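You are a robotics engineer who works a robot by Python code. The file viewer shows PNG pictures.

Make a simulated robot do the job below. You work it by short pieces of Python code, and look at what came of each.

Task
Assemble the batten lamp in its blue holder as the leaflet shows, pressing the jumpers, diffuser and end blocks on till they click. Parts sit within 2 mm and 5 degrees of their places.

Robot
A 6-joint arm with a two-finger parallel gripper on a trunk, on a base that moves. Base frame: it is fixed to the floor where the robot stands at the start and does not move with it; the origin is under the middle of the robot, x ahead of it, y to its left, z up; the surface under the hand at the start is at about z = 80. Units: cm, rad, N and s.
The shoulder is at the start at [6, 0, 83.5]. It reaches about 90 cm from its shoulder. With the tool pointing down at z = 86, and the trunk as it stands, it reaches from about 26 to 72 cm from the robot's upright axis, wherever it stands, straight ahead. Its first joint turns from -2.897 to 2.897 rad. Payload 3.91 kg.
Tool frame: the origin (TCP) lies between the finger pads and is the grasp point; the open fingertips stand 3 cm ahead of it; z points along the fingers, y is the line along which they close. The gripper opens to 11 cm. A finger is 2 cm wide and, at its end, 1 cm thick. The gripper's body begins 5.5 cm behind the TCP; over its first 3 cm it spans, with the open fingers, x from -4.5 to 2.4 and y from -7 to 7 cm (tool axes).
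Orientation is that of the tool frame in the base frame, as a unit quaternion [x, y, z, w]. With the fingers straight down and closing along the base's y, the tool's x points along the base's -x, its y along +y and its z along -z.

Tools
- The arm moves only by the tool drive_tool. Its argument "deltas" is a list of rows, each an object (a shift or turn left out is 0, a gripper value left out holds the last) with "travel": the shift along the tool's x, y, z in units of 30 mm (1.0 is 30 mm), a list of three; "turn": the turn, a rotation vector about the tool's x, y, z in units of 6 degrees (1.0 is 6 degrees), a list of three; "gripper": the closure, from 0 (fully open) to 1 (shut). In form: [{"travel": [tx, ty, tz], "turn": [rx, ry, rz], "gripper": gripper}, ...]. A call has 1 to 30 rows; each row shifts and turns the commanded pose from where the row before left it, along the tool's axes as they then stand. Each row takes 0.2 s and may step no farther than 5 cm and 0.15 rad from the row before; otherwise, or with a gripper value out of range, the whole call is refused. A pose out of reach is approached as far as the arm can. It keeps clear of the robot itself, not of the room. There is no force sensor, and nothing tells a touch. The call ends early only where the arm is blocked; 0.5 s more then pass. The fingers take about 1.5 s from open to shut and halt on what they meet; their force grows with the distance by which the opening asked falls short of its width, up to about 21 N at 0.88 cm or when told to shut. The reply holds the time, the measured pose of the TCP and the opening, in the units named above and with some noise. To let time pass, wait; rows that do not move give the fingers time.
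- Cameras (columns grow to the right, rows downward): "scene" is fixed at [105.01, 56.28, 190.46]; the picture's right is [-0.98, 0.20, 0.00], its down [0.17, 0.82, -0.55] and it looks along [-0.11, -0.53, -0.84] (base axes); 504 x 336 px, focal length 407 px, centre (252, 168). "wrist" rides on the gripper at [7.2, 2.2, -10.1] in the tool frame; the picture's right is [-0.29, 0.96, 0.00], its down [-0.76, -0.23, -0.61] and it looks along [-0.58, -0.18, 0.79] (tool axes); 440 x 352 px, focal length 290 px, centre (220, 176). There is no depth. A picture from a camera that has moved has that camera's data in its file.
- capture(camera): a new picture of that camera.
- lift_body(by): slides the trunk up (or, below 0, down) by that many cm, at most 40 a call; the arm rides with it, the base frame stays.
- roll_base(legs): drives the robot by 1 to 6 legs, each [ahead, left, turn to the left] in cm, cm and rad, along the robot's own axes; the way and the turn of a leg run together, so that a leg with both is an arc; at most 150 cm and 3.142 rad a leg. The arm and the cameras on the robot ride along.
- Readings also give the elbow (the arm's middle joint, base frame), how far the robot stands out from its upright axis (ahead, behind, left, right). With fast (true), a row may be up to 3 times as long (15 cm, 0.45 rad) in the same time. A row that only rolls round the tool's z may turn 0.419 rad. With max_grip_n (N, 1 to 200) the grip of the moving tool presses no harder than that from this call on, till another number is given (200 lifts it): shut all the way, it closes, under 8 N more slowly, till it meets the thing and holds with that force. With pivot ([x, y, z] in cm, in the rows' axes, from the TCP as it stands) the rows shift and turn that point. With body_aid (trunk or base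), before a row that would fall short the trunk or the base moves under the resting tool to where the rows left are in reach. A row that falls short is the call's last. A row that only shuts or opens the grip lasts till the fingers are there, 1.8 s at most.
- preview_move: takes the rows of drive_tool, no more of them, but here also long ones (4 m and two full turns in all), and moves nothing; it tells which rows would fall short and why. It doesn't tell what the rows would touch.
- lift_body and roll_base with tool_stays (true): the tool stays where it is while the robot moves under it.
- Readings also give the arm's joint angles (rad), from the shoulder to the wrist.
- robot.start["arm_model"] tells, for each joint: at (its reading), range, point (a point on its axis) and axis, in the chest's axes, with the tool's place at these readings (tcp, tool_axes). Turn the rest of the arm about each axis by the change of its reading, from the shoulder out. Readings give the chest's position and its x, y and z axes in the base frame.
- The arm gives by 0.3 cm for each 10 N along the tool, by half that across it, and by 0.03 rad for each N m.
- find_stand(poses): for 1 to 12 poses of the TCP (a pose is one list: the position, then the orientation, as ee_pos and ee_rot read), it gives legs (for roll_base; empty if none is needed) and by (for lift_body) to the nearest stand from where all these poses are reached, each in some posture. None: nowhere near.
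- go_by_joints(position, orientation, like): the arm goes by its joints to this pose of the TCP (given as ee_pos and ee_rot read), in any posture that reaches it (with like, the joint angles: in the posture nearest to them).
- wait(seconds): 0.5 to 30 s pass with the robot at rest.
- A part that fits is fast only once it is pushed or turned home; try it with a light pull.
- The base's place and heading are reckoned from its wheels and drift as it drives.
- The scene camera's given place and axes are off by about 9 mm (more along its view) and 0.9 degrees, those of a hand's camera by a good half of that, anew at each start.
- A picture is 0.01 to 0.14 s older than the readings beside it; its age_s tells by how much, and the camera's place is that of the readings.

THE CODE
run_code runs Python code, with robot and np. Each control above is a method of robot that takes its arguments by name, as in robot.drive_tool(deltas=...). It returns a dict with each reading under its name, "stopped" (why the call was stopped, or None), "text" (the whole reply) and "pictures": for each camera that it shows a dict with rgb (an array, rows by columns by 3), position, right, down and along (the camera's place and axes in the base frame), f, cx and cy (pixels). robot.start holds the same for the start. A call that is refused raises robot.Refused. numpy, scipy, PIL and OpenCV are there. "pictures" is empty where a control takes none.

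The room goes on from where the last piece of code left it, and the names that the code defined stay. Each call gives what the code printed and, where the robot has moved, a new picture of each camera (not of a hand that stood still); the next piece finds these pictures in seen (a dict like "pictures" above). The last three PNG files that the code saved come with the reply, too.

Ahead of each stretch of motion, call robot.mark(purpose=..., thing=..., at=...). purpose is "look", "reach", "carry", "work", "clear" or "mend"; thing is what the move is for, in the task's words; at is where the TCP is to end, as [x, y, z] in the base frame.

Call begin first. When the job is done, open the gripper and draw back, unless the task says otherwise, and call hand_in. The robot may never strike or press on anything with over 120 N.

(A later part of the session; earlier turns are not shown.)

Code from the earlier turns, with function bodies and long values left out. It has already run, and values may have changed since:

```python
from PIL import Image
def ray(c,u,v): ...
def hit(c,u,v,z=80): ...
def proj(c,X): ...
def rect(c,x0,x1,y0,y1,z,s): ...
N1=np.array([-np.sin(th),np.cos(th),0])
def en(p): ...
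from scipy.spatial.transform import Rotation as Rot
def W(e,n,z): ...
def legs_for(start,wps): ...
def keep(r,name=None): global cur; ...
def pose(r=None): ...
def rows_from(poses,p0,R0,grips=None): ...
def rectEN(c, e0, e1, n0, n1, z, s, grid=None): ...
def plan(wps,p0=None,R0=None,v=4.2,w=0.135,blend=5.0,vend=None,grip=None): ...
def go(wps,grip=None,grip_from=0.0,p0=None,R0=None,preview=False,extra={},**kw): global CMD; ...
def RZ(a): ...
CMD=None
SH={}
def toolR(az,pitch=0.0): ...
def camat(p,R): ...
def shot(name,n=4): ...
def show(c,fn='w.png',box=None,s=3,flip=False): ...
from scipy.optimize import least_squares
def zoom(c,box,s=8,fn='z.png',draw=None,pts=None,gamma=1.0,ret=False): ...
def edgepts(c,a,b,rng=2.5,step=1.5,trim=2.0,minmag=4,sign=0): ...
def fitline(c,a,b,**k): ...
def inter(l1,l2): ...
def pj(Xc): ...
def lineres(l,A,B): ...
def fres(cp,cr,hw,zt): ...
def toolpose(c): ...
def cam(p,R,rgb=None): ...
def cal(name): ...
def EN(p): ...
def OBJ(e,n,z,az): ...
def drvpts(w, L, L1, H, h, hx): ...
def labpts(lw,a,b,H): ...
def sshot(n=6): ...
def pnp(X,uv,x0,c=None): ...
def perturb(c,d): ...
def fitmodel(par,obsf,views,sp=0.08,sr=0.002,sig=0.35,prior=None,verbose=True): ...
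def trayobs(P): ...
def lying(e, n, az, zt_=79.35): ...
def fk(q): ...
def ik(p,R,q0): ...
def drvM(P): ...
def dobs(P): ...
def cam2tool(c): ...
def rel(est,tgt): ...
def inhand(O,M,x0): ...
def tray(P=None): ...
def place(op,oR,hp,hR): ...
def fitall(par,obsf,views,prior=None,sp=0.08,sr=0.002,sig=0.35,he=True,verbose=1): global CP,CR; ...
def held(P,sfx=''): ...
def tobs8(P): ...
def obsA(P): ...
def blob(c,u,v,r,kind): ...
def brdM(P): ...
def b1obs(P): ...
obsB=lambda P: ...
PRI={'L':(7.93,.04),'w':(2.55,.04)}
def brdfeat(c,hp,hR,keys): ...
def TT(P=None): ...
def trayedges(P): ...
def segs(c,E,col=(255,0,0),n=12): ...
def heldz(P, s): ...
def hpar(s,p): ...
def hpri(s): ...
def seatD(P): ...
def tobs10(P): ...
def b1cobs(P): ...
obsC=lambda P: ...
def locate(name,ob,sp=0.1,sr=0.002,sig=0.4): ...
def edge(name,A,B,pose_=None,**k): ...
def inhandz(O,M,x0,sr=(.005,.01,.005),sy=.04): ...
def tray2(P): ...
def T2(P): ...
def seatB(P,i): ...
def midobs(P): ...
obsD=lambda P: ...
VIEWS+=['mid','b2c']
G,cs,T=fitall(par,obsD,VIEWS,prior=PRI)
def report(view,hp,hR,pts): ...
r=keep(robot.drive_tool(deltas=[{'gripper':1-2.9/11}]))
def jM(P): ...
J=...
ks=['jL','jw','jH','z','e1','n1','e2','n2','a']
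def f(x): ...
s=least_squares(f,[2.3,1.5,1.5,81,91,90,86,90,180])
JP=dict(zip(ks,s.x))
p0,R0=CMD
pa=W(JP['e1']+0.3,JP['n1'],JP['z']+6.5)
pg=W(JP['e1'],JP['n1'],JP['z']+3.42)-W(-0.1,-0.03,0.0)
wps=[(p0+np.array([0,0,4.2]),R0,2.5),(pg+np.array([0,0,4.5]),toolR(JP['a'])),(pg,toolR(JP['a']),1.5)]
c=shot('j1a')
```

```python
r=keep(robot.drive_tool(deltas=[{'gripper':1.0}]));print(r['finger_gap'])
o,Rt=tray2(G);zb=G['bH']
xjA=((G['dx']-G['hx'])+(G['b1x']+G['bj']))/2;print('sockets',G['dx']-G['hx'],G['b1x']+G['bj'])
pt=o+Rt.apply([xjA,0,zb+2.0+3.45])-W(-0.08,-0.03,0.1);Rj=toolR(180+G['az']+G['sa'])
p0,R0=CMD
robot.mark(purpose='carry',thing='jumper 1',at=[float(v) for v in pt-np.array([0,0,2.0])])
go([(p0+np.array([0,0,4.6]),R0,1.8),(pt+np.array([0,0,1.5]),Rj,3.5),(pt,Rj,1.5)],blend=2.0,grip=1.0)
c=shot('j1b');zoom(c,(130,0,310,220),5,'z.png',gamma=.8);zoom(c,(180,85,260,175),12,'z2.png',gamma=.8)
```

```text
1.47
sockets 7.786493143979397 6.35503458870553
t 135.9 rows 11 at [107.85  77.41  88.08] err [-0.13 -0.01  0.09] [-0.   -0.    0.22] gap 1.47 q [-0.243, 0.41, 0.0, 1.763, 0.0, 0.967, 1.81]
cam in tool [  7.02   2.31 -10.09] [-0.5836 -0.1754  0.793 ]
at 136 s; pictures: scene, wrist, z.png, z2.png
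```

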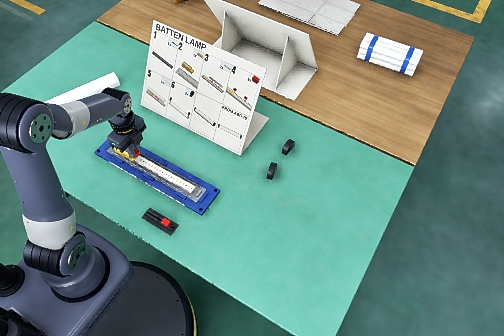

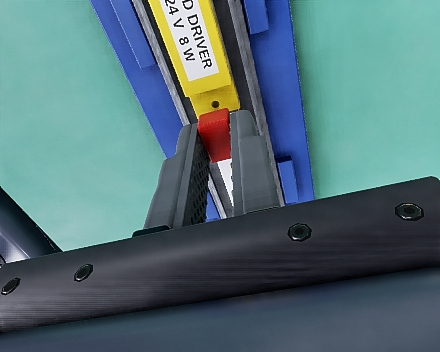

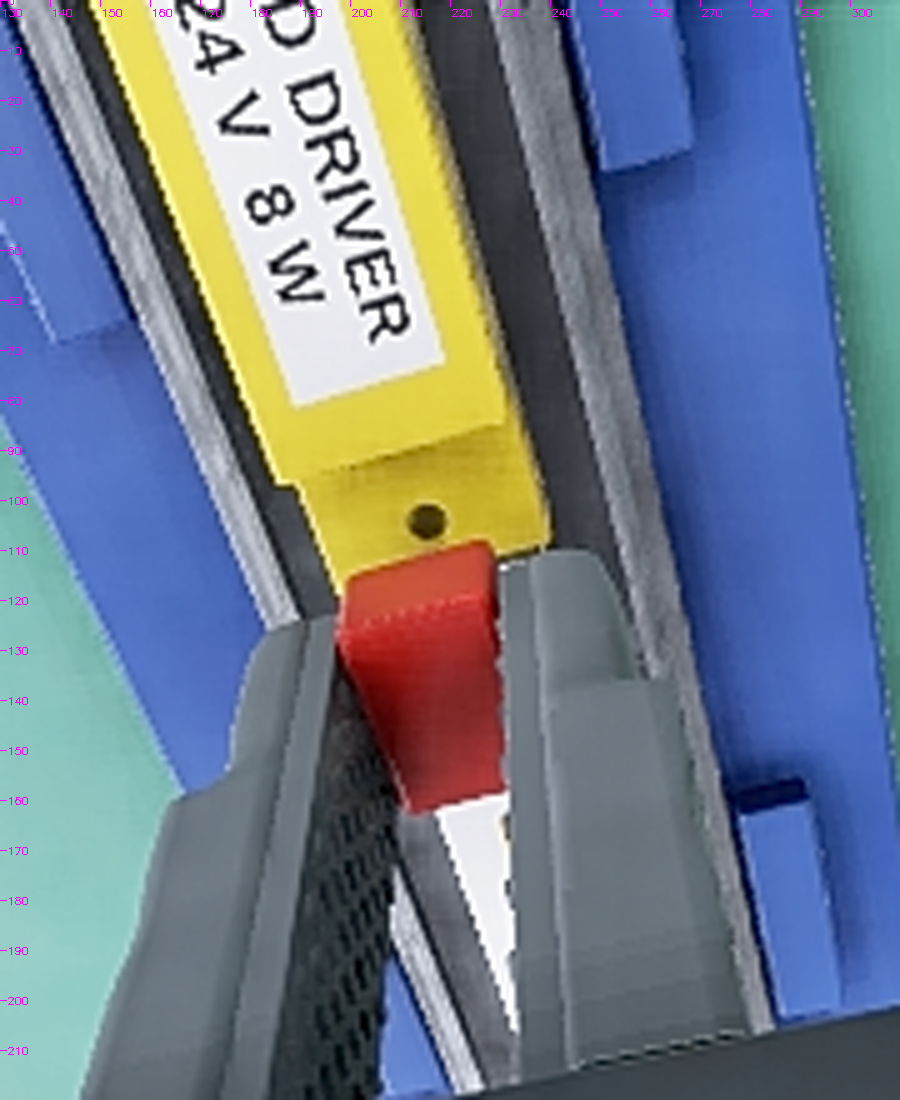

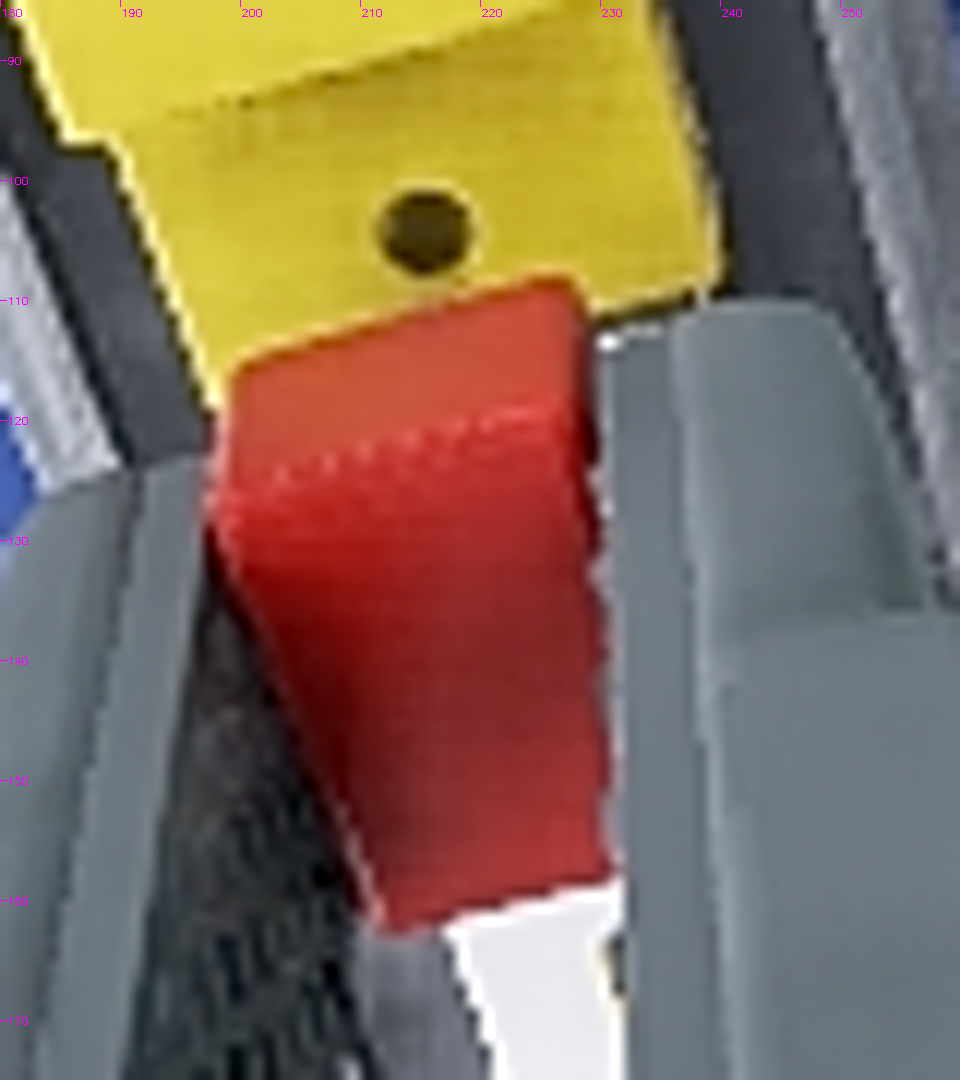

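```python
J[('j1a',1)]=dict(b0m=(197,114.8),b0p=(225.7,107),t0m=(194.3,126.7),t0p=(224.5,118.3),t1m=(209.2,164),t1p=(236.3,157))
J[('j1a',2)]=dict(b0m=(224.7,191.7),b0p=(249.7,187.3),t0m=(224.5,206),t0p=(251,201))
RK={'mid':[(98.5,119),(103.3,117.5),(109,116),(114,114.5)],'b2c':[None,(4,127.3),(10.5,124.3),(17,122.3)],'j1a':[(190.5,94),(199,92),(209,88),(217.7,85.7)]}
cj=SH['j1b']
JH=dict(nb=fitline(cj,(201,115.3),(226,108),trim=1,step=1,rng=1.5),ft=fitline(cj,(214,162.5),(230,158.5),trim=1,step=1,rng=1.5))
ca=SH['j1a'];JA=dict(nb=fitline(ca,(198.5,114.5),(224,107.5),trim=1,step=1,rng=1.5),ft=fitline(ca,(211,163.5),(235,157.5),trim=1,step=1,rng=1.5))
print(JH,JA)
def jobs(P):
    M=jM(P);out=[]
    for (v,i),O in J.items():
        o,R=OBJ(P['je%d'%i],P['jn%d'%i],P['jz'],P['ja']);out+=[(v,o+R.apply(M[k]),q) for k,q in O.items()]
    o,R=OBJ(P['rke'],P['jn1'],P['jz'],P['ja'])
    for v,l in RK.items(): out+=[(v,o+R.apply([0,y,0]),q) for y,q in zip((-P['rko'],-P['rki'],P['rki'],P['rko']),l) if q]
    o,R=OBJ(P['je1'],P['jn1'],P['jz'],P['ja']);X=lambda k:o+R.apply(M[k])
    out+=[('j1a',(X('b0m'),X('b0p')),JA['nb']),('j1a',(X('t1m'),X('t1p')),JA['ft'])]
    H=TT(P);hy,hd=P['hy_'],P['hd'];kx,k0,k1,kz,kc=P['kx'],P['k0'],P['k1'],P['kz'],P['kc'];v='j1b';D=drvM(P)
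    o2,R2=tray2(P);od=o2+R2.apply([P['dx2'],P['dy2'],0]);Rd=R2*RZ(180+P['da2'])
    out+=[(v,od+Rd.apply(D[k]),q) for k,q in dict(hole=(215.4,104.2),t1m=(185,97),t1p=(231.2,84.5),sp=(240.3,108.2),l1m=(188.7,81.6),l1p=(218.8,72.7)).items()]
    out+=[(v,(od+Rd.apply(D['t0m']),od+Rd.apply(D['t1m'])),LJ['dl']),(v,(H(0,hy,-hd),H(9,hy,-hd)),LJ['hn']),(v,(H(0,-hy,-hd),H(9,-hy,-hd)),LJ['hs']),
      (v,H(kc-kx,k1,kz),(140.7,69)),(v,H(kc-kx,-k0,kz),(250,34.3)),(v,H(kc-kx,-k1,kz),(268.3,29)),(v,H(kx,-k0,kz),(277.7,162.7)),(v,H(kx,-k1,kz),(291.5,159.7))]
    return out
LJ=dict(dl=fitline(cj,(148.5,2),(183.5,93),rng=1.5),hn=fitline(cj,(92,5),(165,155),rng=3),hs=fitline(cj,(289.5,3),(314,195),rng=3))
obsE=lambda P:obsD(P)+jobs(P)
par=dict(G);par.update(jL=2.2,jw=1.45,jH=1.3,jz=81.47,je1=91.66,jn1=90.35,je2=86.3,jn2=90.35,ja=180,rke=94,rko=.7,rki=.25,dx2=15.1,dy2=0,da2=0);VIEWS+=['j1a','j1b']
G,cs,T=fitall(par,obsE,VIEWS,prior=PRI)
oj,Rj1=OBJ(G['je1'],G['jn1'],G['jz'],G['ja']);p,R=T['j1a'];hpa=R.inv().apply(oj-p);print('jumper in tool before closing',hpa)
def jhand(L,z,M):
    ct=cam(np.zeros(3),Rot.identity());R0=Rot.from_quat([0,1,0,0])
    def f(x):
        X=lambda k:proj(ct,np.array([x[0],-0.035,z])+R0.apply(M[k]))
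        return lineres(np.array(L['nb']),X('b0m'),X('b0p'))+lineres(np.array(L['ft']),X('t1m'),X('t1p'))
    s=least_squares(f,[0.]);print('held x',s.x,s.fun.round(2));return np.array([s.x[0],-0.035,z]),R0
jhand(JA,hpa[2],jM(G));hp,hR=jhand(JH,hpa[2],jM(G))
report('j1b',hp,hR,{'centre':(0,0,0)});print('sockets',G['dx2']-G['hx'],G['dy2'],G['b1x']+G['bj'],G['b1y'])
```

```text
{'nb': (array([200.84552083, 114.74209926]), array([225.94278107, 107.79335425])), 'ft': (array([214.02569093, 162.60222514]), array([230.03038128, 158.62120615]))} {'nb': (array([198.55582529, 114.71326953]), array([224.13671003, 108.02228225])), 'ft': (array([210.99405095, 163.47411618]), array([235.10482626, 157.955432  ]))}
w=2.558(0.01) L=7.966(0.02) L1=6.147(0.02) H=1.989(0.03) h=1.108(0.03) hx=7.329(0.02) lw=1.621(0.01) la=0.777(0.01) lb=5.405(0.02) zt=79.777(0.06) e1=61.695(0.06) n1=65.573(0.06) a1=-94.020(0.14) e2=66.425(0.10) n2=67.622(0.06) a2=-115.703(0.35) hx_=21.475(0.04) hy_=4.907(0.01) hd=0.622(0.02) e=100.734(0.04) n=77.464(0.03) z=81.521(0.05) az=-0.314(0.09) tx=17.974(0.03) ty=2.592(0.01) o1=15.045(0.03) o0=7.328(0.03) oy=1.254(0.01) l0=16.649(0.03) l1=17.353(0.03) ly=1.157(0.01) lh=0.931(0.03) ph=0.706(0.02) p1=14.386(0.03) p2=9.992(0.03) p3=4.346(0.03) p4=-1.265(0.03) p5=-6.754(0.03) p6=-12.270(0.06) rx=15.767(0.03) ro=2.263(0.02) ri=2.008(0.01) rh=0.432(0.04) hx0=-0.809(0.04) hy0=3.927(0.02) hz0=3.467(0.07) ra=-1.734(0.01) rb=1.727(0.01) rc=-0.763(0.01) hw=0.963(0.01) bL=10.981(0.04) bw=2.192(0.01) bH=1.099(0.04) bj=4.847(0.02) bp=2.797(0.01) bl1=0.601(0.01) bl2=1.799(0.01) bl3=3.792(0.02) be=116.225(0.04) bn=64.930(0.04) ba=172.075(0.17) dx=15.117(0.03) dy=-0.079(0.02) dz=0.016(0.04) kx=1.987(0.01) k0=2.699(0.01) k1=3.662(0.01) kz=0.014(0.03) hx0b=-0.098(0.03) hy0b=-0.044(0.01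) hz0b=3.250(0.06) rab=0.002(0.01) rbb=-0.001(0.01) rcb=-0.003(0.00) sx=0.031(0.03) sy=0.073(0.02) sa=0.053(0.09) b1x=1.504(0.04) b1y=0.013(0.03) b1a=-0.062(0.32) kc=12.506(0.03) hx0c=-0.027(0.03) hy0c=-0.038(0.01) hz0c=3.503(0.06) rac=-0.001(0.00) rbc=0.005(0.01) rcc=-0.004(0.00) jL=2.226(0.01) jw=1.486(0.01) jH=1.306(0.02) jz=81.401(0.08) je1=91.601(0.06) jn1=90.399(0.06) je2=86.256(0.08) jn2=90.385(0.07) ja=180.371(0.25) rke=93.872(0.05) rko=0.704(0.01) rki=0.259(0.01) dx2=15.036(0.06) dy2=0.017(0.05) da2=0.260(0.24)
rms 0.33 [('drv1', [197.0, 30.0], [-1.2, 0.6]), ('drv2', [226.0, 63.0], [-1.2, -0.3]), ('drv5', [299.0, 97.0], [-0.3, 1.3]), ('b1a', [102.0, 190.0], [-0.7, 1.1]), ('b1a', [108.0, 176.0], [1.0, -0.5]), ('drv10', [[395.0, 20.0], [439.0, 140.0]], [-0.5, 1.1]), ('tool', [206.0, 14.0], [1.1, -0.3]), ('mid', [[189.0, 47.0], [243.0, 205.0]], [0.9, -0.3]), ('mid', [329.0, 147.0], [1.0, -0.0]), ('b2c', [93.0, 219.0], [1.0, -0.2]), ('j1a', [250.0, 187.0], [-0.9, -0.5])]
shifts {'drv1': [-0.02, -0.0, 0.01], 'drv2': [0.02, 0.0, 0.11], 'drv5': [0.09, 0.08, -0.08], 'drv4': [-0.03, 0.02, -0.05], 'stand': [-0.02, 0.05, 0.01], 'drv8': [-0.09, 0.01, -0.0], 'b1a': [0.08, 0.02, 0.02], 'drv10': [-0.09, 0.06, -0.01], 'b1c': [-0.0, -0.08, 0.06], 'mid': [-0.05, -0.03, -0.03], 'b2c': [0.05, -0.07, -0.01], 'j1a': [-0.01, -0.03, -0.03], 'j1b': [0.07, -0.04, 0.0]}
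mount [  6.916   2.237 -10.256] [ 0.51 -0.4  -0.67] [0.02  0.018 0.031 0.001 0.001 0.001]
jumper in tool before closing [ 0.01852744 -0.14250148  3.51679179]
held x [0.00483701] [-0.14  0.14 -0.12  0.12]
held x [0.00043963] [ 0.41  0.31 -0.33 -0.49]
centre [ 7.059 -0.094  3.047]
tilt [0.06 0.03 0.08]
sockets 7.706347054059083 0.017456867819429584 6.3504503569208195 0.013449840813581651
at 136 s; pictures: none, as the robot has not moved
```

```python
def autoloc(name,edges,blobs=[],rng=3.5,start=None):
    ps=start or toolpose(SH[name]);c=SH[name]
    for it in range(2):
        cc=cam(*ps,c['rgb']);ob=[]
        for A,B in edges:
            a,b=proj(cc,A),proj(cc,B)
            try: ob.append(((A,B),fitline(cc,a,b,rng=rng if it==0 else 1.5,trim=1,step=1)))
            except Exception as e: print('edge lost',a.round(),b.round())
        for X,r_,kind in blobs:
            q=blob(c,*proj(cc,X),r_,kind)
            if np.isfinite(q).all(): ob.append((X,q))
        ps=locate(name,ob) if it==1 else quiet(locate,name,ob)
    return ps
import io,contextlib
def quiet(fn,*a,**k):
    with contextlib.redirect_stdout(io.StringIO()): return fn(*a,**k)
def drvedges():
    D=drvM(G);o2,R2=tray2(G);od=o2+R2.apply([G['dx2'],G['dy2'],0]);Rd=R2*RZ(180+G['da2']);X=lambda *a:od+Rd.apply(a);H=TT(G);hy,hd=G['hy_'],G['hd'];w,lw,Hh=G['w']/2,G['lw']/2,G['H']
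    return [(X(2.2,-w,Hh),X(6,-w,Hh)),(X(2.2,-lw,Hh+.02),X(5.3,-lw,Hh+.02)),(X(2.2,lw,Hh+.02),X(5.3,lw,Hh+.02)),(X(G['lb'],-lw+.1,Hh+.02),X(G['lb'],lw-.1,Hh+.02)),
            (H(12,hy,-hd),H(5,hy,-hd)),(H(12,-hy,-hd),H(1,-hy,-hd))]
o,Rt=tray2(G);yj=0.015;xj=7.025;zb=1.105
tg=place(o+Rt.apply([xj,yj,zb+1.1]),Rt*RZ(180),hp,hR);t=rel(T['j1b'],tg)
go([t],v=0.4,grip=1.0)
c=shot('j1c');autoloc('j1c',drvedges());report('j1c',hp,hR,{'centre':(0,0,0)})
zoom(c,(130,0,310,220),5,'z.png',gamma=.8,draw=segs(cam(*T['j1c']),drvedges(),n=6))
```

```text
t 137.0 rows 4 at [107.83  77.52  87.39] err [-0.12 -0.03  0.24] [-0.01  0.13  0.3 ] gap 1.47 q [-0.244, 0.421, 0.0, 1.778, -0.002, 0.941, 1.812]
cam in tool [  7.16   2.27 -10.03] [-0.582  -0.179   0.7933]
shift [ 0.    0.05 -0.06] [ 0.03 -0.02  0.03] res [ 0.3  0.3  0.   0.1 -0.2 -0.2  0.  -0.  -0.3 -0.  -0.1  0.1]
centre [7.043 0.079 2.269]
tilt [-0.06  0.11  0.06]
at 137 s; pictures: scene, wrist, z.png
```

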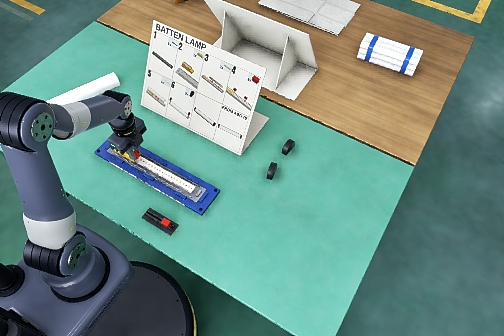

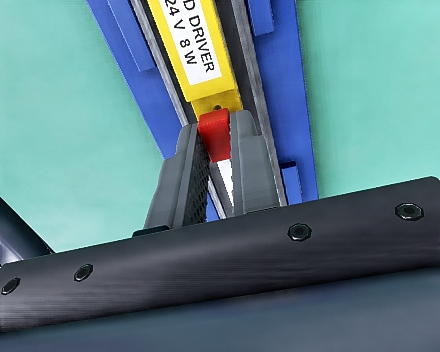

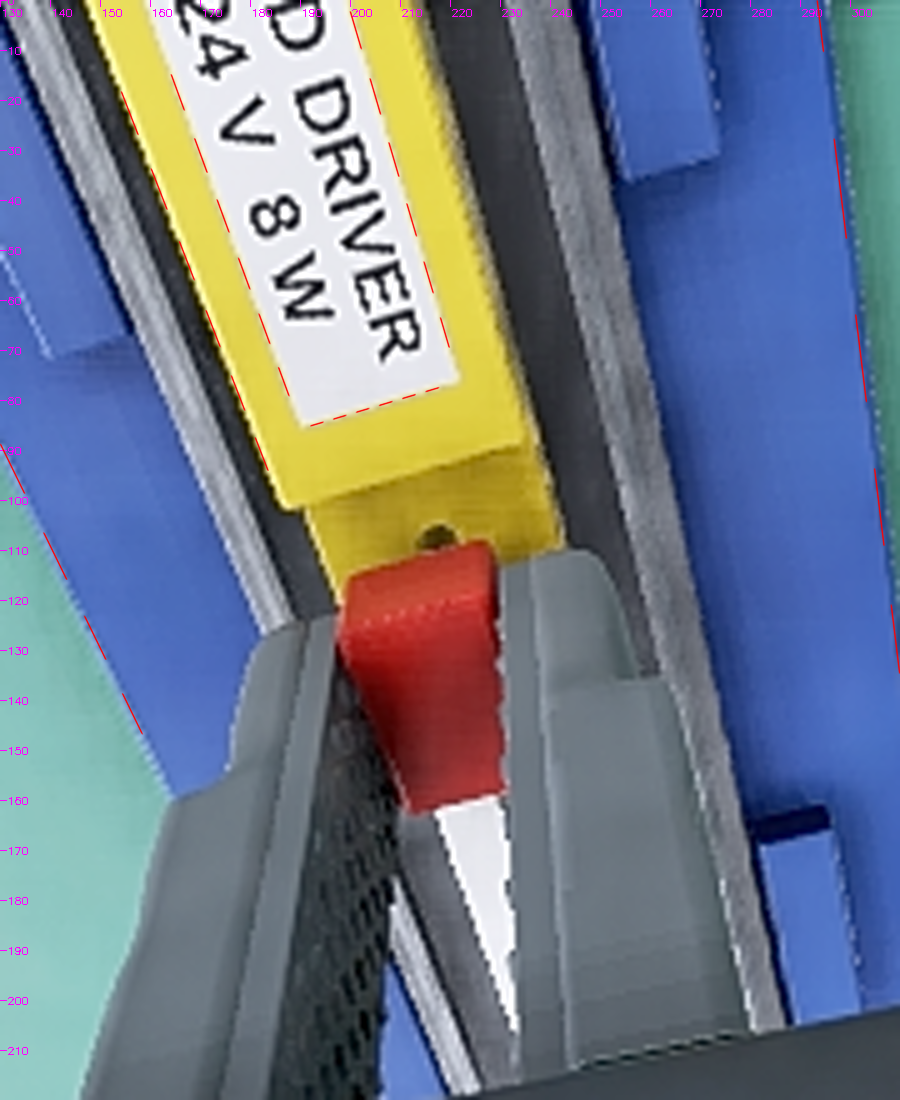

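```python
p0,R0=CMD;p1=p0+Rt.apply([-0.01,-0.05,0])
robot.mark(purpose='work',thing='jumper 1',at=[float(v) for v in p1-np.array([0,0,1.2])])
go([(p1-np.array([0,0,0.25]),R0,0.25),(p1-np.array([0,0,1.3]),R0,0.3)],blend=0.05,grip=1.0)
def jedges(c,ref):
    return dict(nb=fitline(c,*ref['nb'],trim=1,step=1,rng=3),ft=fitline(c,*ref['ft'],trim=1,step=1,rng=3))
c=shot('j1d');autoloc('j1d',drvedges());report('j1d',hp,hR,{'centre':(0,0,0)});print(jedges(c,JH))
zoom(c,(130,0,310,220),5,'z.png',gamma=.8,draw=segs(cam(*T['j1d']),drvedges(),n=6))
```

```text
t 138.6 rows 7 at [107.91  77.39  86.34] err [-0.11 -0.15  0.49] [-0.11  0.17  0.19] gap 1.47 q [-0.244, 0.44, 0.0, 1.785, 0.0, 0.911, 1.812]
cam in tool [  7.12   2.14 -10.07] [-0.5806 -0.176   0.7949]
shift [-0.    0.03  0.06] [-0.03 -0.02  0.17] res [-0.4  1.3 -0.7  0.8 -1.   0.6 -0.3  0.3  0.  -0.1  0.2 -0.1]
centre [ 7.116 -0.039  1.341]
tilt [-0.24 -0.05  0.19]
{'nb': (array([200.87462633, 114.8460319 ]), array([225.95387113, 107.832962  ])), 'ft': (array([214.02000594, 162.57887105]), array([230.04513062, 158.68150201]))}
at 139 s; pictures: scene, wrist, z.png
```

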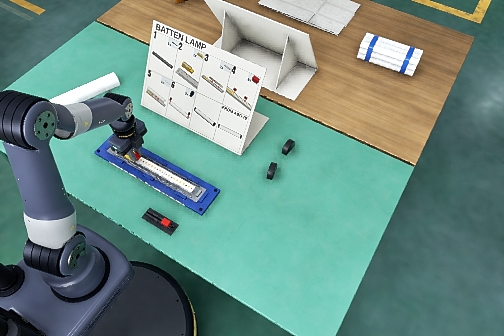

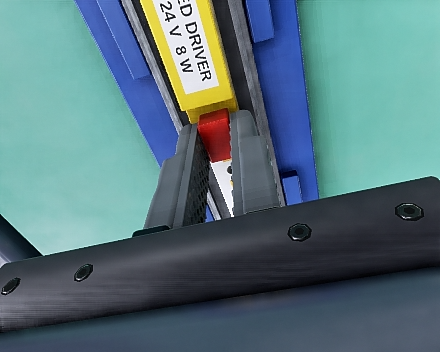

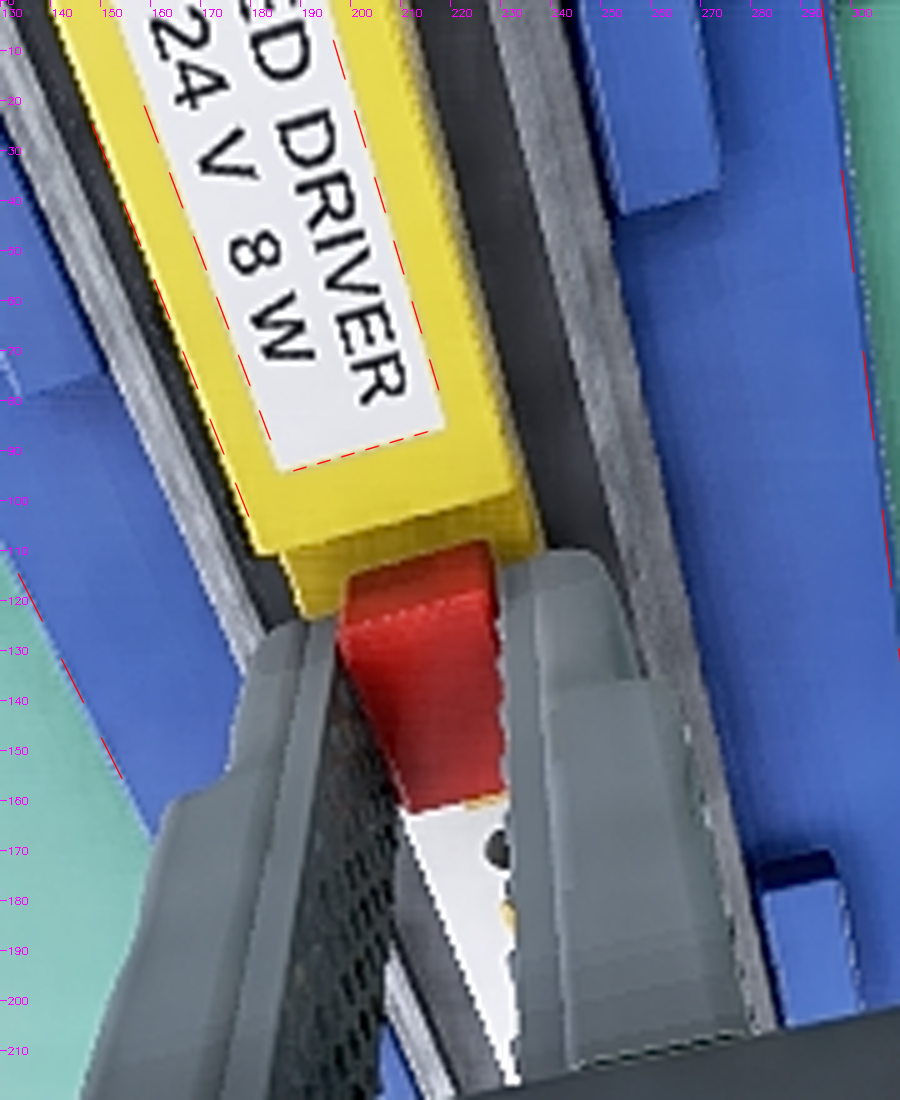

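```python
p0,R0=CMD
robot.mark(purpose='work',thing='jumper 1',at=[float(v) for v in T['j1d'][0]-np.array([0,0,0.25])])
go([(p0-np.array([0,0,0.6]),R0,0.25)],grip=1.0)
c=shot('j1e');autoloc('j1e',drvedges());report('j1e',hp,hR,{'centre':(0,0,0)});print(jedges(c,JH))
zoom(c,(130,0,310,220),5,'z.png',gamma=.8,draw=segs(cam(*T['j1e']),drvedges(),n=6))
```

```text
t 139.6 rows 4 at [107.9   77.39  86.33] err [-0.12 -0.14  1.08] [-0.37  0.15  0.3 ] gap 1.47 q [-0.243, 0.443, 0.0, 1.784, 0.002, 0.908, 1.808]
cam in tool [  7.13   2.13 -10.06] [-0.5819 -0.1762  0.794 ]
shift [0.01 0.02 0.06] [-0.02 -0.03  0.13] res [-0.4  1.3 -0.6  0.8 -0.9  0.7 -0.3  0.3 -0.  -0.2  0.2 -0.2]
centre [ 7.115 -0.045  1.335]
tilt [-0.41 -0.19  0.24]
{'nb': (array([200.89637883, 114.92146436]), array([225.94801871, 107.81182889])), 'ft': (array([214.02999959, 162.61957227]), array([230.05286431, 158.71273446]))}
at 140 s; pictures: scene, wrist, z.png
```

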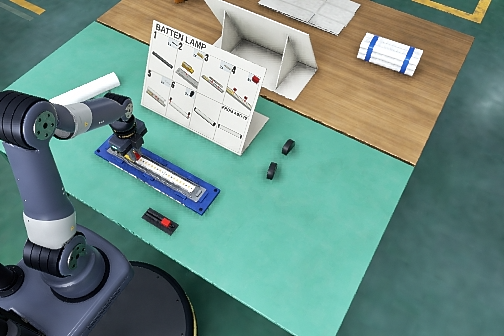

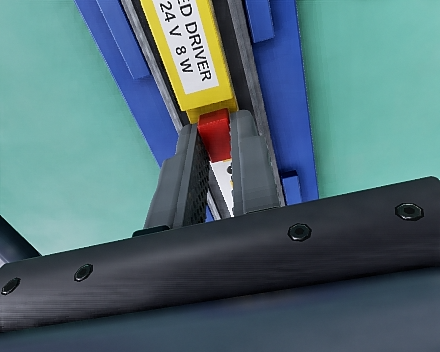

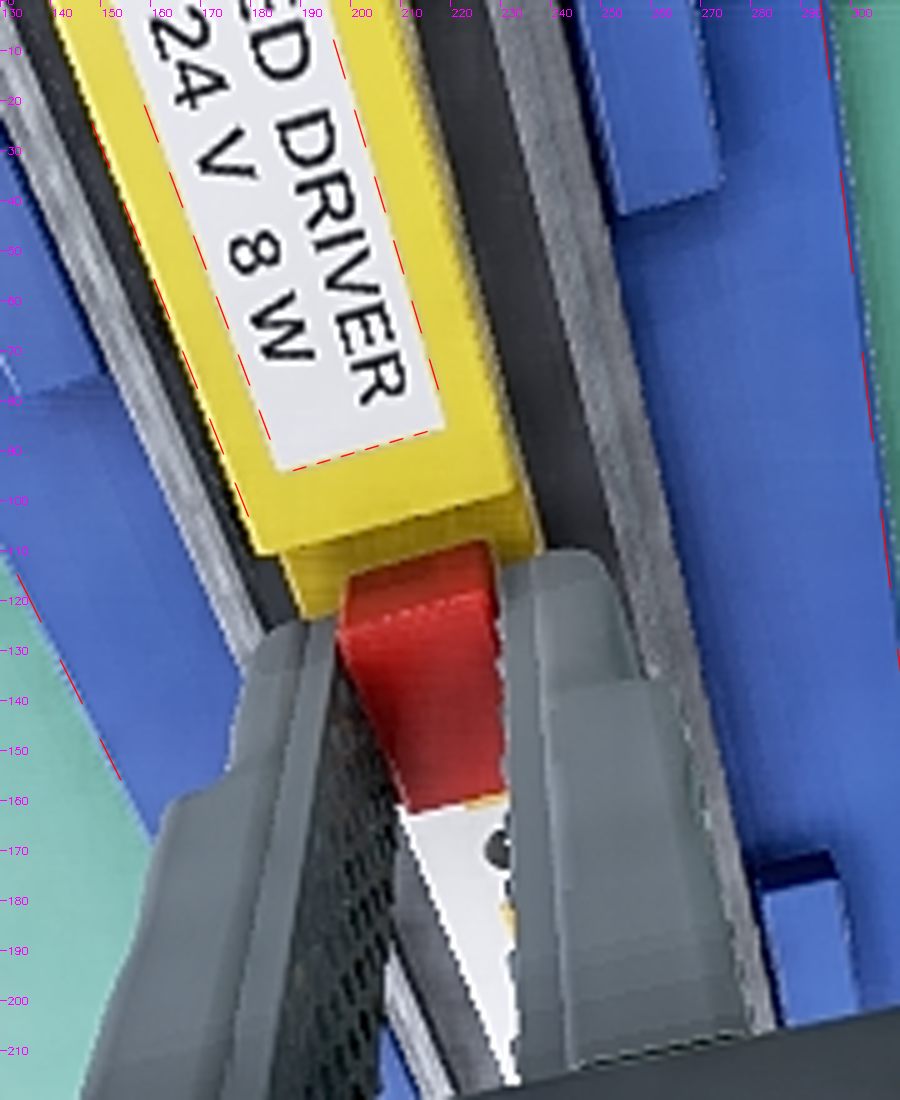

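```python
p0,R0=CMD
robot.mark(purpose='work',thing='jumper 1',at=[float(v) for v in T['j1e'][0]+np.array([0,0,0.3])])
go([(p0+np.array([0,0,1.4]),R0,0.5)],grip=1.0)
c=shot('j1f');autoloc('j1f',drvedges()[:4]);report('j1f',hp,hR,{'centre':(0,0,0)});autoloc('j1f',drvedges()[4:]);report('j1f',hp,hR,{'centre':(0,0,0)});print(jedges(c,JH))
a=zoom(SH['j1e'],(130,0,310,220),4,ret=True,gamma=.8);b=zoom(c,(130,0,310,220),4,ret=True,gamma=.8);Image.fromarray(np.hstack([a,b])).save('z.png')
d=np.abs(SH['j1e']['rgb'].astype(float)-c['rgb']).sum(-1);Image.fromarray(np.clip(d*2,0,255).astype(np.uint8)).resize((1320,1056)).save('z2.png')
```

```text
t 140.9 rows 5 at [108.01  77.43  86.59] err [-0.01 -0.19 -0.06] [-0.41  0.04  0.19] gap 1.47 q [-0.243, 0.431, 0.0, 1.787, 0.003, 0.916, 1.808]
cam in tool [  6.96   2.26 -10.14] [-0.5831 -0.1751  0.7933]
shift [ 0.04  0.01 -0.12] [-0.01 -0.01  0.22] res [-0.1  1.3 -0.5  0.7 -1.3  0.2 -0.3  0.3]
centre [ 7.17  -0.084  1.456]
tilt [-0.36 -0.25  0.29]
shift [ 0.    0.06 -0.03] [ 0.01 -0.01  0.02] res [-0.   0.1 -0.1  0. ]
centre [ 7.134 -0.036  1.554]
tilt [-0.35 -0.23  0.09]
{'nb': (array([200.91055781, 114.97039646]), array([225.95537102, 107.83754971])), 'ft': (array([214.0508486 , 162.70590459]), array([230.07765125, 158.81601592]))}
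at 141 s; pictures: scene, wrist, z.png, z2.png
```

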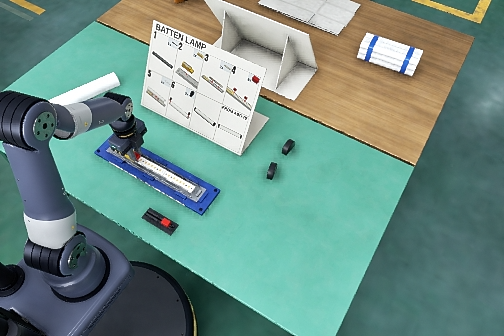

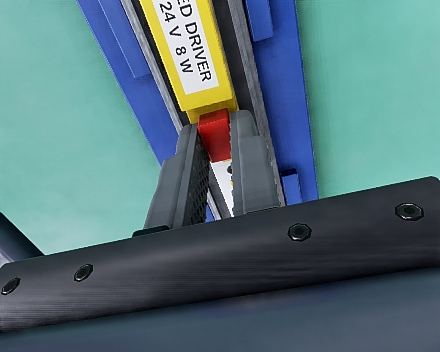

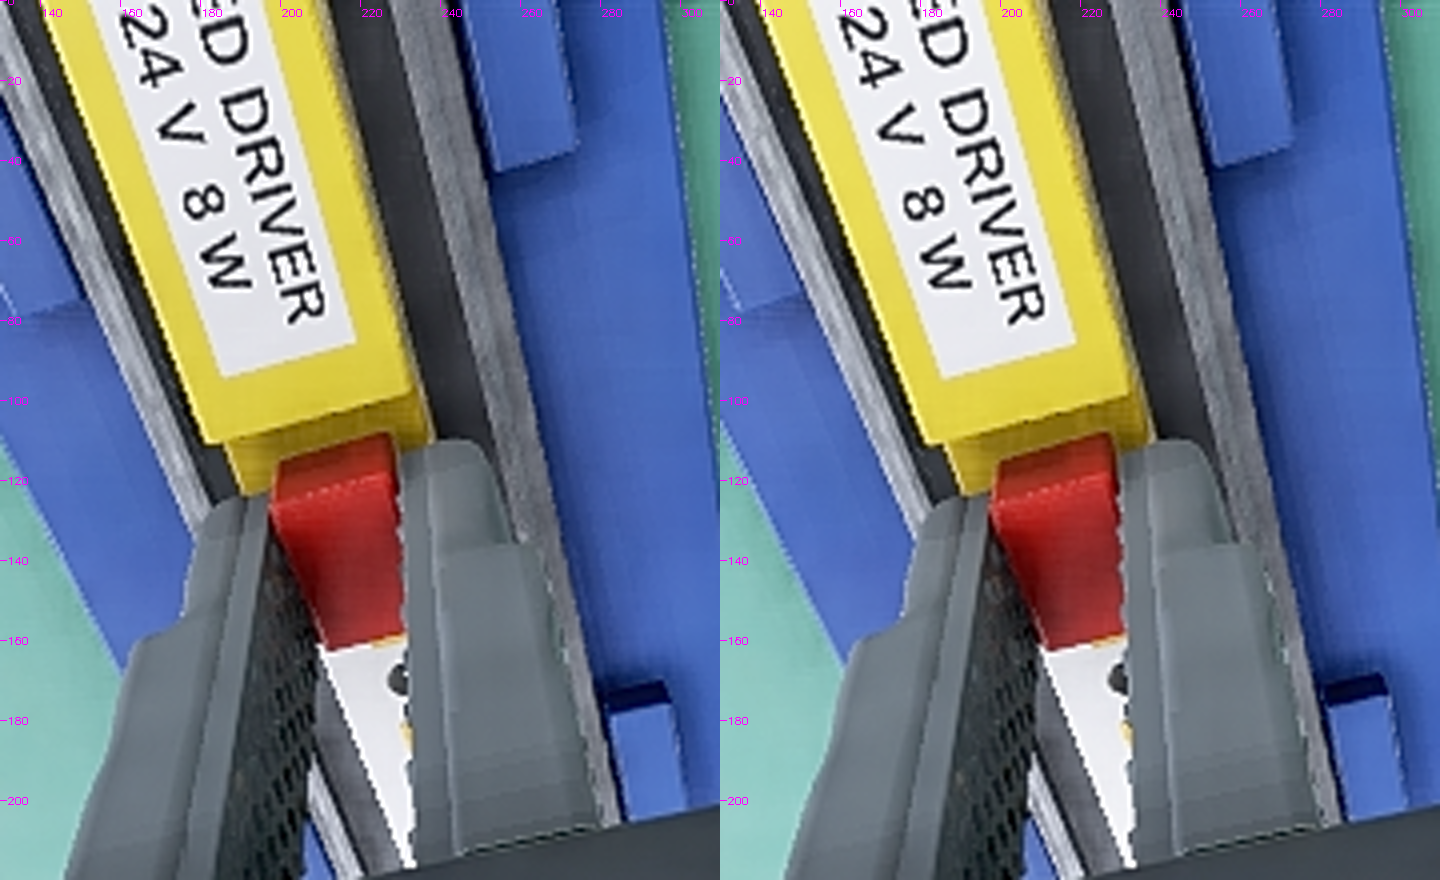

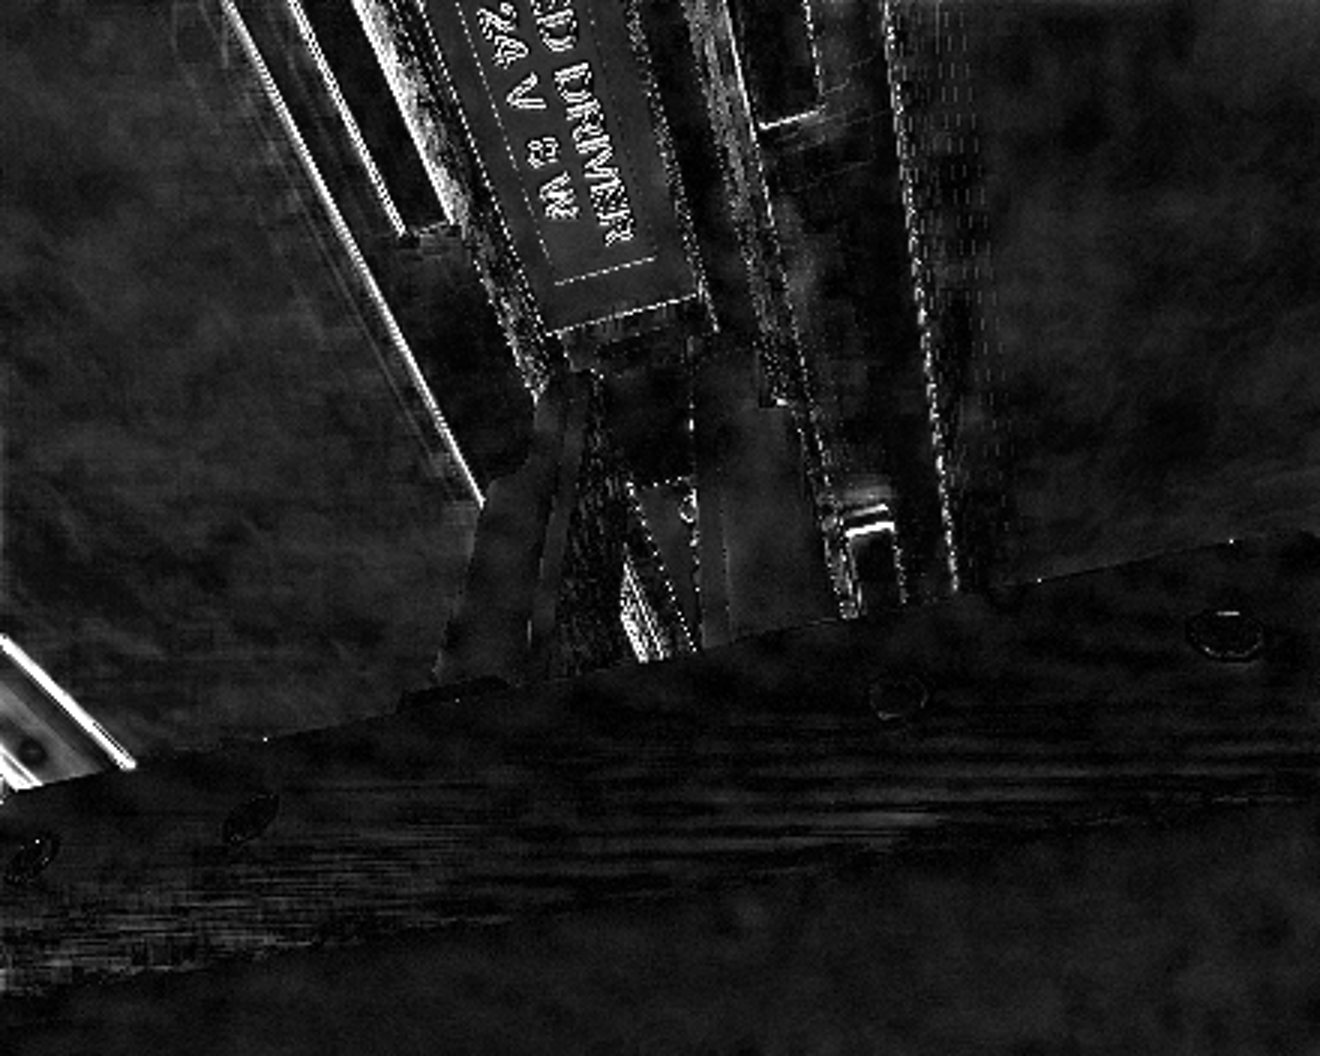

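```python
p0,R0=CMD
robot.mark(purpose='work',thing='jumper 1',at=[float(v) for v in T['j1e'][0]])
go([(p0-np.array([0,0,0.55]),R0,0.4)],grip=1.0)
robot.mark(purpose='clear',thing='jumper 1',at=[float(v) for v in CMD[0]+np.array([0,0,3])])
p0,R0=CMD
r=keep(robot.drive_tool(deltas=[{'travel':[0,0,-0.03],'gripper':1.0},{'gripper':1-2.9/11}]));CMD=(p0+R0.apply([0,0,-0.09]),R0);print(r['finger_gap'])
c=shot('j1g')
p0,R0=CMD
pg=W(G['je2'],G['jn2'],G['jz']+3.5)-W(-0.15,-0.06,0.0);Rg=toolR(180.2)
robot.mark(purpose='reach',thing='jumper 2',at=[float(v) for v in pg])
pm=W(104,83.5,90)
go([(p0+np.array([0,0,3.5]),R0,2.2),(pm,Rg)],blend=2)
c=shot('j1h');show(c)
zoom(SH['j1g'],(130,0,310,220),5,'z.png',gamma=.8)
```

```text
t 141.6 rows 3 at [107.96  77.48  86.27] err [-0.01 -0.11  0.17] [-0.07  0.28  0.3 ] gap 1.47 q [-0.248, 0.44, 0.0, 1.787, -0.003, 0.909, 1.815]
2.9
cam in tool [  7.17   2.16 -10.17] [-0.5816 -0.1761  0.7942]
t 143.8 rows 5 at [103.86  83.5   90.23] err [-0.1   0.1   0.23] [-0.02 -0.36  0.18] gap 2.9 q [-0.162, 0.211, 0.0, 1.946, 0.005, 0.988, 1.717]
cam in tool [ 7.35  2.23 -9.87] [-0.5826 -0.1759  0.7935]
at 144 s; pictures: scene, wrist, w.png, z.png
```

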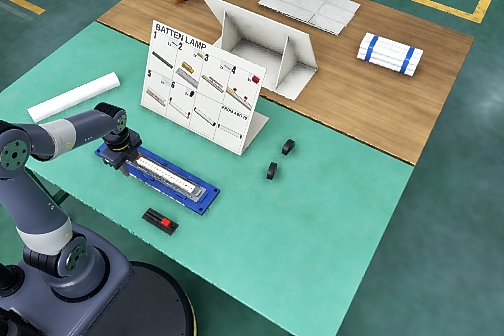

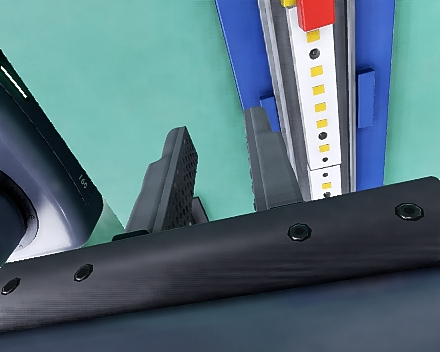

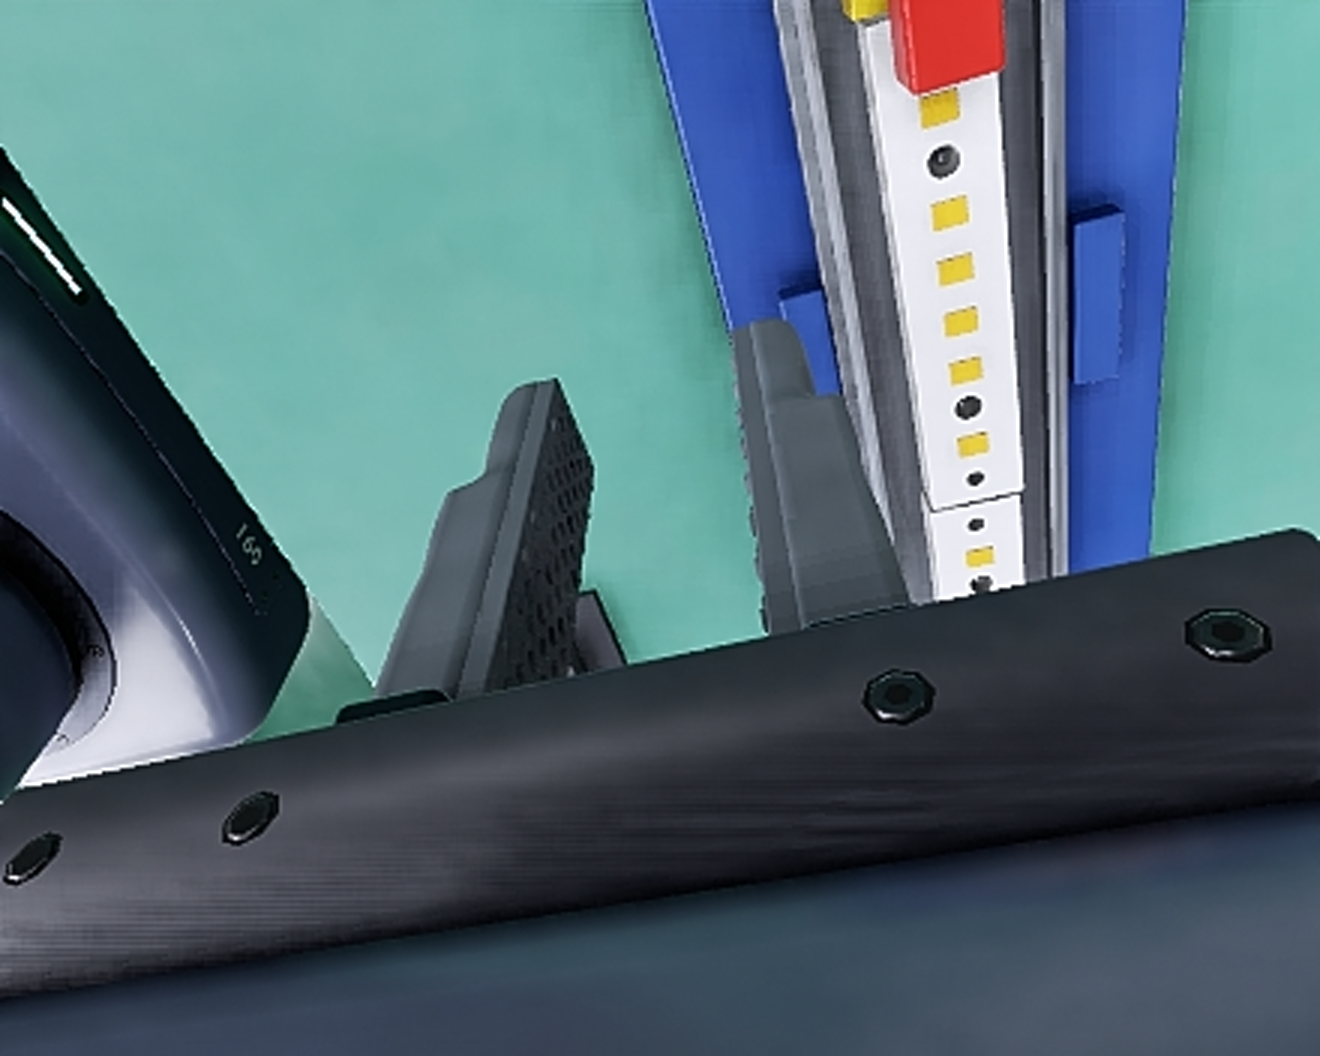

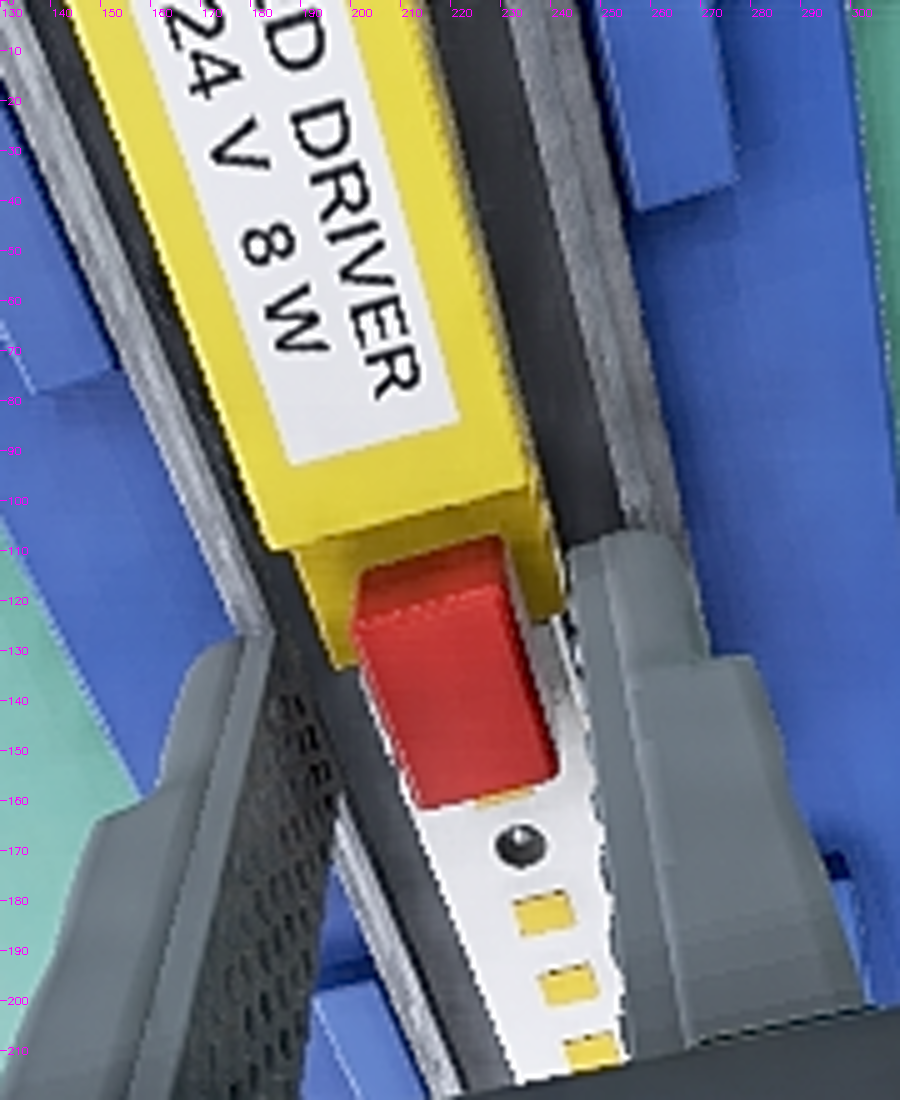

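```python
cg,ch=SH['j1g'],SH['j1h']
OG={'p0':blob(cg,234,169,6,'h'),'l1':blob(cg,238.7,182.7,8,'led'),'l2':blob(cg,243.7,196.7,7,'led')}
OH={'p0':blob(ch,314.3,53.3,7,'h'),'p1':blob(ch,322.5,135.7,6,'h'),'j1':blob(ch,325.2,159.5,4,'h')}
for i,q in zip((1,2,3,4,5),[(316.8,71),(318.5,90),(320.3,107.3),(322,123.5),(324.3,148)]): OH['l%d'%i]=blob(ch,*q,8,'led')
OH2={'j0':blob(ch,325.3,174.7,4,'h'),'l0':blob(ch,326.7,185.3,6,'led')}
c2g=SH['b2g']
OG2={'j0':blob(c2g,181.7,40,9,'h'),'p0':blob(c2g,198.5,86.3,10,'h'),'p1':blob(c2g,231.7,177.7,7,'h'),'j1':blob(c2g,241,202.5,5,'h')}
for i,q in enumerate([(190.7,65.3),(205.7,106.7),(213.5,128),(221,147.3),(227,165),(236.5,191)]): OG2['l%d'%i]=blob(c2g,*q,11 if i<5 else 8,'led')
LH=dict(hn=fitline(ch,(215,3),(243,105),rng=3),hs=fitline(ch,(396,3),(383.5,180),rng=3))
LG=dict(hn=fitline(cg,(72,4),(157,157),rng=4),hs=fitline(cg,(300,3),(317,190),rng=4))
def seat2(P,n):
    o,R=tray2(P);return o+R.apply([P[n+'x'],P[n+'y'],P.get(n+'z',0)]),R*RZ(180+P[n+'a'])
def j1obs(P):
    M=brdM(P);D=drvM(P);Jm=jM(P);out=[];H=TT(P);hy,hd=P['hy_'],P['hd'];kx,k0,k1,kz,kc=P['kx'],P['k0'],P['k1'],P['kz'],P['kc']
    o,R=seat2(P,'B1');out+=[('j1g',o+R.apply(M[k]),q) for k,q in OG.items()]+[('j1h',o+R.apply(M[k]),q) for k,q in OH.items()]
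    o,R=seat2(P,'B2');out+=[('j1h',o+R.apply(M[k]),q) for k,q in OH2.items()]+[('b2g',o+R.apply(M[k]),q) for k,q in OG2.items()]
    o,R=seat2(P,'D');out+=[('j1g',o+R.apply(D[k]),q) for k,q in dict(t1m=(184.3,110),t1p=(235.7,97),l1m=(188.5,93.3),l1p=(221.8,83.7),sm=(196.5,134),sp=(243,122.5)).items()]
    o,R=seat2(P,'J1');out+=[('j1g',o+R.apply(Jm[k]),q) for k,q in dict(t1m=(213.5,162.5),t1p=(242,155),t0m=(200.3,125.7),t0p=(230.5,117.5),b0m=(202.3,114.5),b0p=(230.5,106.3)).items()]
    out+=[('j1h',o+R.apply(Jm[k]),q) for k,q in dict(t1m=(304.5,32),t1p=(335,22.3)).items()]
    for v,L in (('j1h',LH),('j1g',LG)): out+=[(v,(H(0,hy,-hd),H(9,hy,-hd)),L['hn']),(v,(H(0,-hy,-hd),H(9,-hy,-hd)),L['hs'])]
    out+=[('j1h',H(kx,k1,kz),(259.7,99.7)),('j1h',H(kx,-k0,kz),(357.5,74.3)),('j1h',H(kx,-k1,kz),(374.7,70)),('j1h',H(-kx,-k0,kz),(358,128.5)),('j1g',H(kc-kx,k1,kz),(136.7,78.7)),('j1g',H(kc-kx,-k0,kz),(257.5,42)),('j1g',H(kc-kx,-k1,kz),(277.5,36.3)),('j1g',H(kx,k1,kz),(192.3,199)),
       ('b2g',H(-kc+kx,-k1,kz),(288.3,123.3)),('b2g',(H(0,hy,-hd),H(9,hy,-hd)),LG2['hn']),('b2g',(H(0,-hy,-hd),H(9,-hy,-hd)),LG2['hs'])]
    return out
LG2=dict(hn=fitline(c2g,(72,25),(149,160),rng=3),hs=fitline(c2g,(297.5,3),(319.5,193),rng=3))
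zoom(ch,(270,0,350,60),12,'z.png',gamma=1.2)
obsF=lambda P:obsE(P)+j1obs(P)
par=dict(G);par.update(B1x=1.55,B1y=0,B1a=0,B2x=-9.55,B2y=0,B2a=0,Dx=15.1,Dy=0,Da=0,J1x=7.05,J1y=0,J1z=1.1,J1a=0);VIEWS+=['j1g','j1h','b2g']
G,cs,T_=fitall(par,obsF,VIEWS,prior=PRI,verbose=0);T.update(T_)
print({k:round(G[k],3) for k in 'B1x B1y B1a B2x B2y B2a Dx Dy Da J1x J1y J1z J1a jL jw jH jz bH h zt z'.split()})
```

```text
{'B1x': np.float64(1.484), 'B1y': np.float64(-0.033), 'B1a': np.float64(0.801), 'B2x': np.float64(-9.661), 'B2y': np.float64(-0.029), 'B2a': np.float64(0.275), 'Dx': np.float64(15.076), 'Dy': np.float64(-0.104), 'Da': np.float64(-1.281), 'J1x': np.float64(7.071), 'J1y': np.float64(-0.046), 'J1z': np.float64(1.154), 'J1a': np.float64(0.432), 'jL': np.float64(2.214), 'jw': np.float64(1.496), 'jH': np.float64(1.301), 'jz': np.float64(81.437), 'bH': np.float64(1.098), 'h': np.float64(1.107), 'zt': np.float64(79.777), 'z': np.float64(81.534)}
at 144 s; pictures: z.png
```

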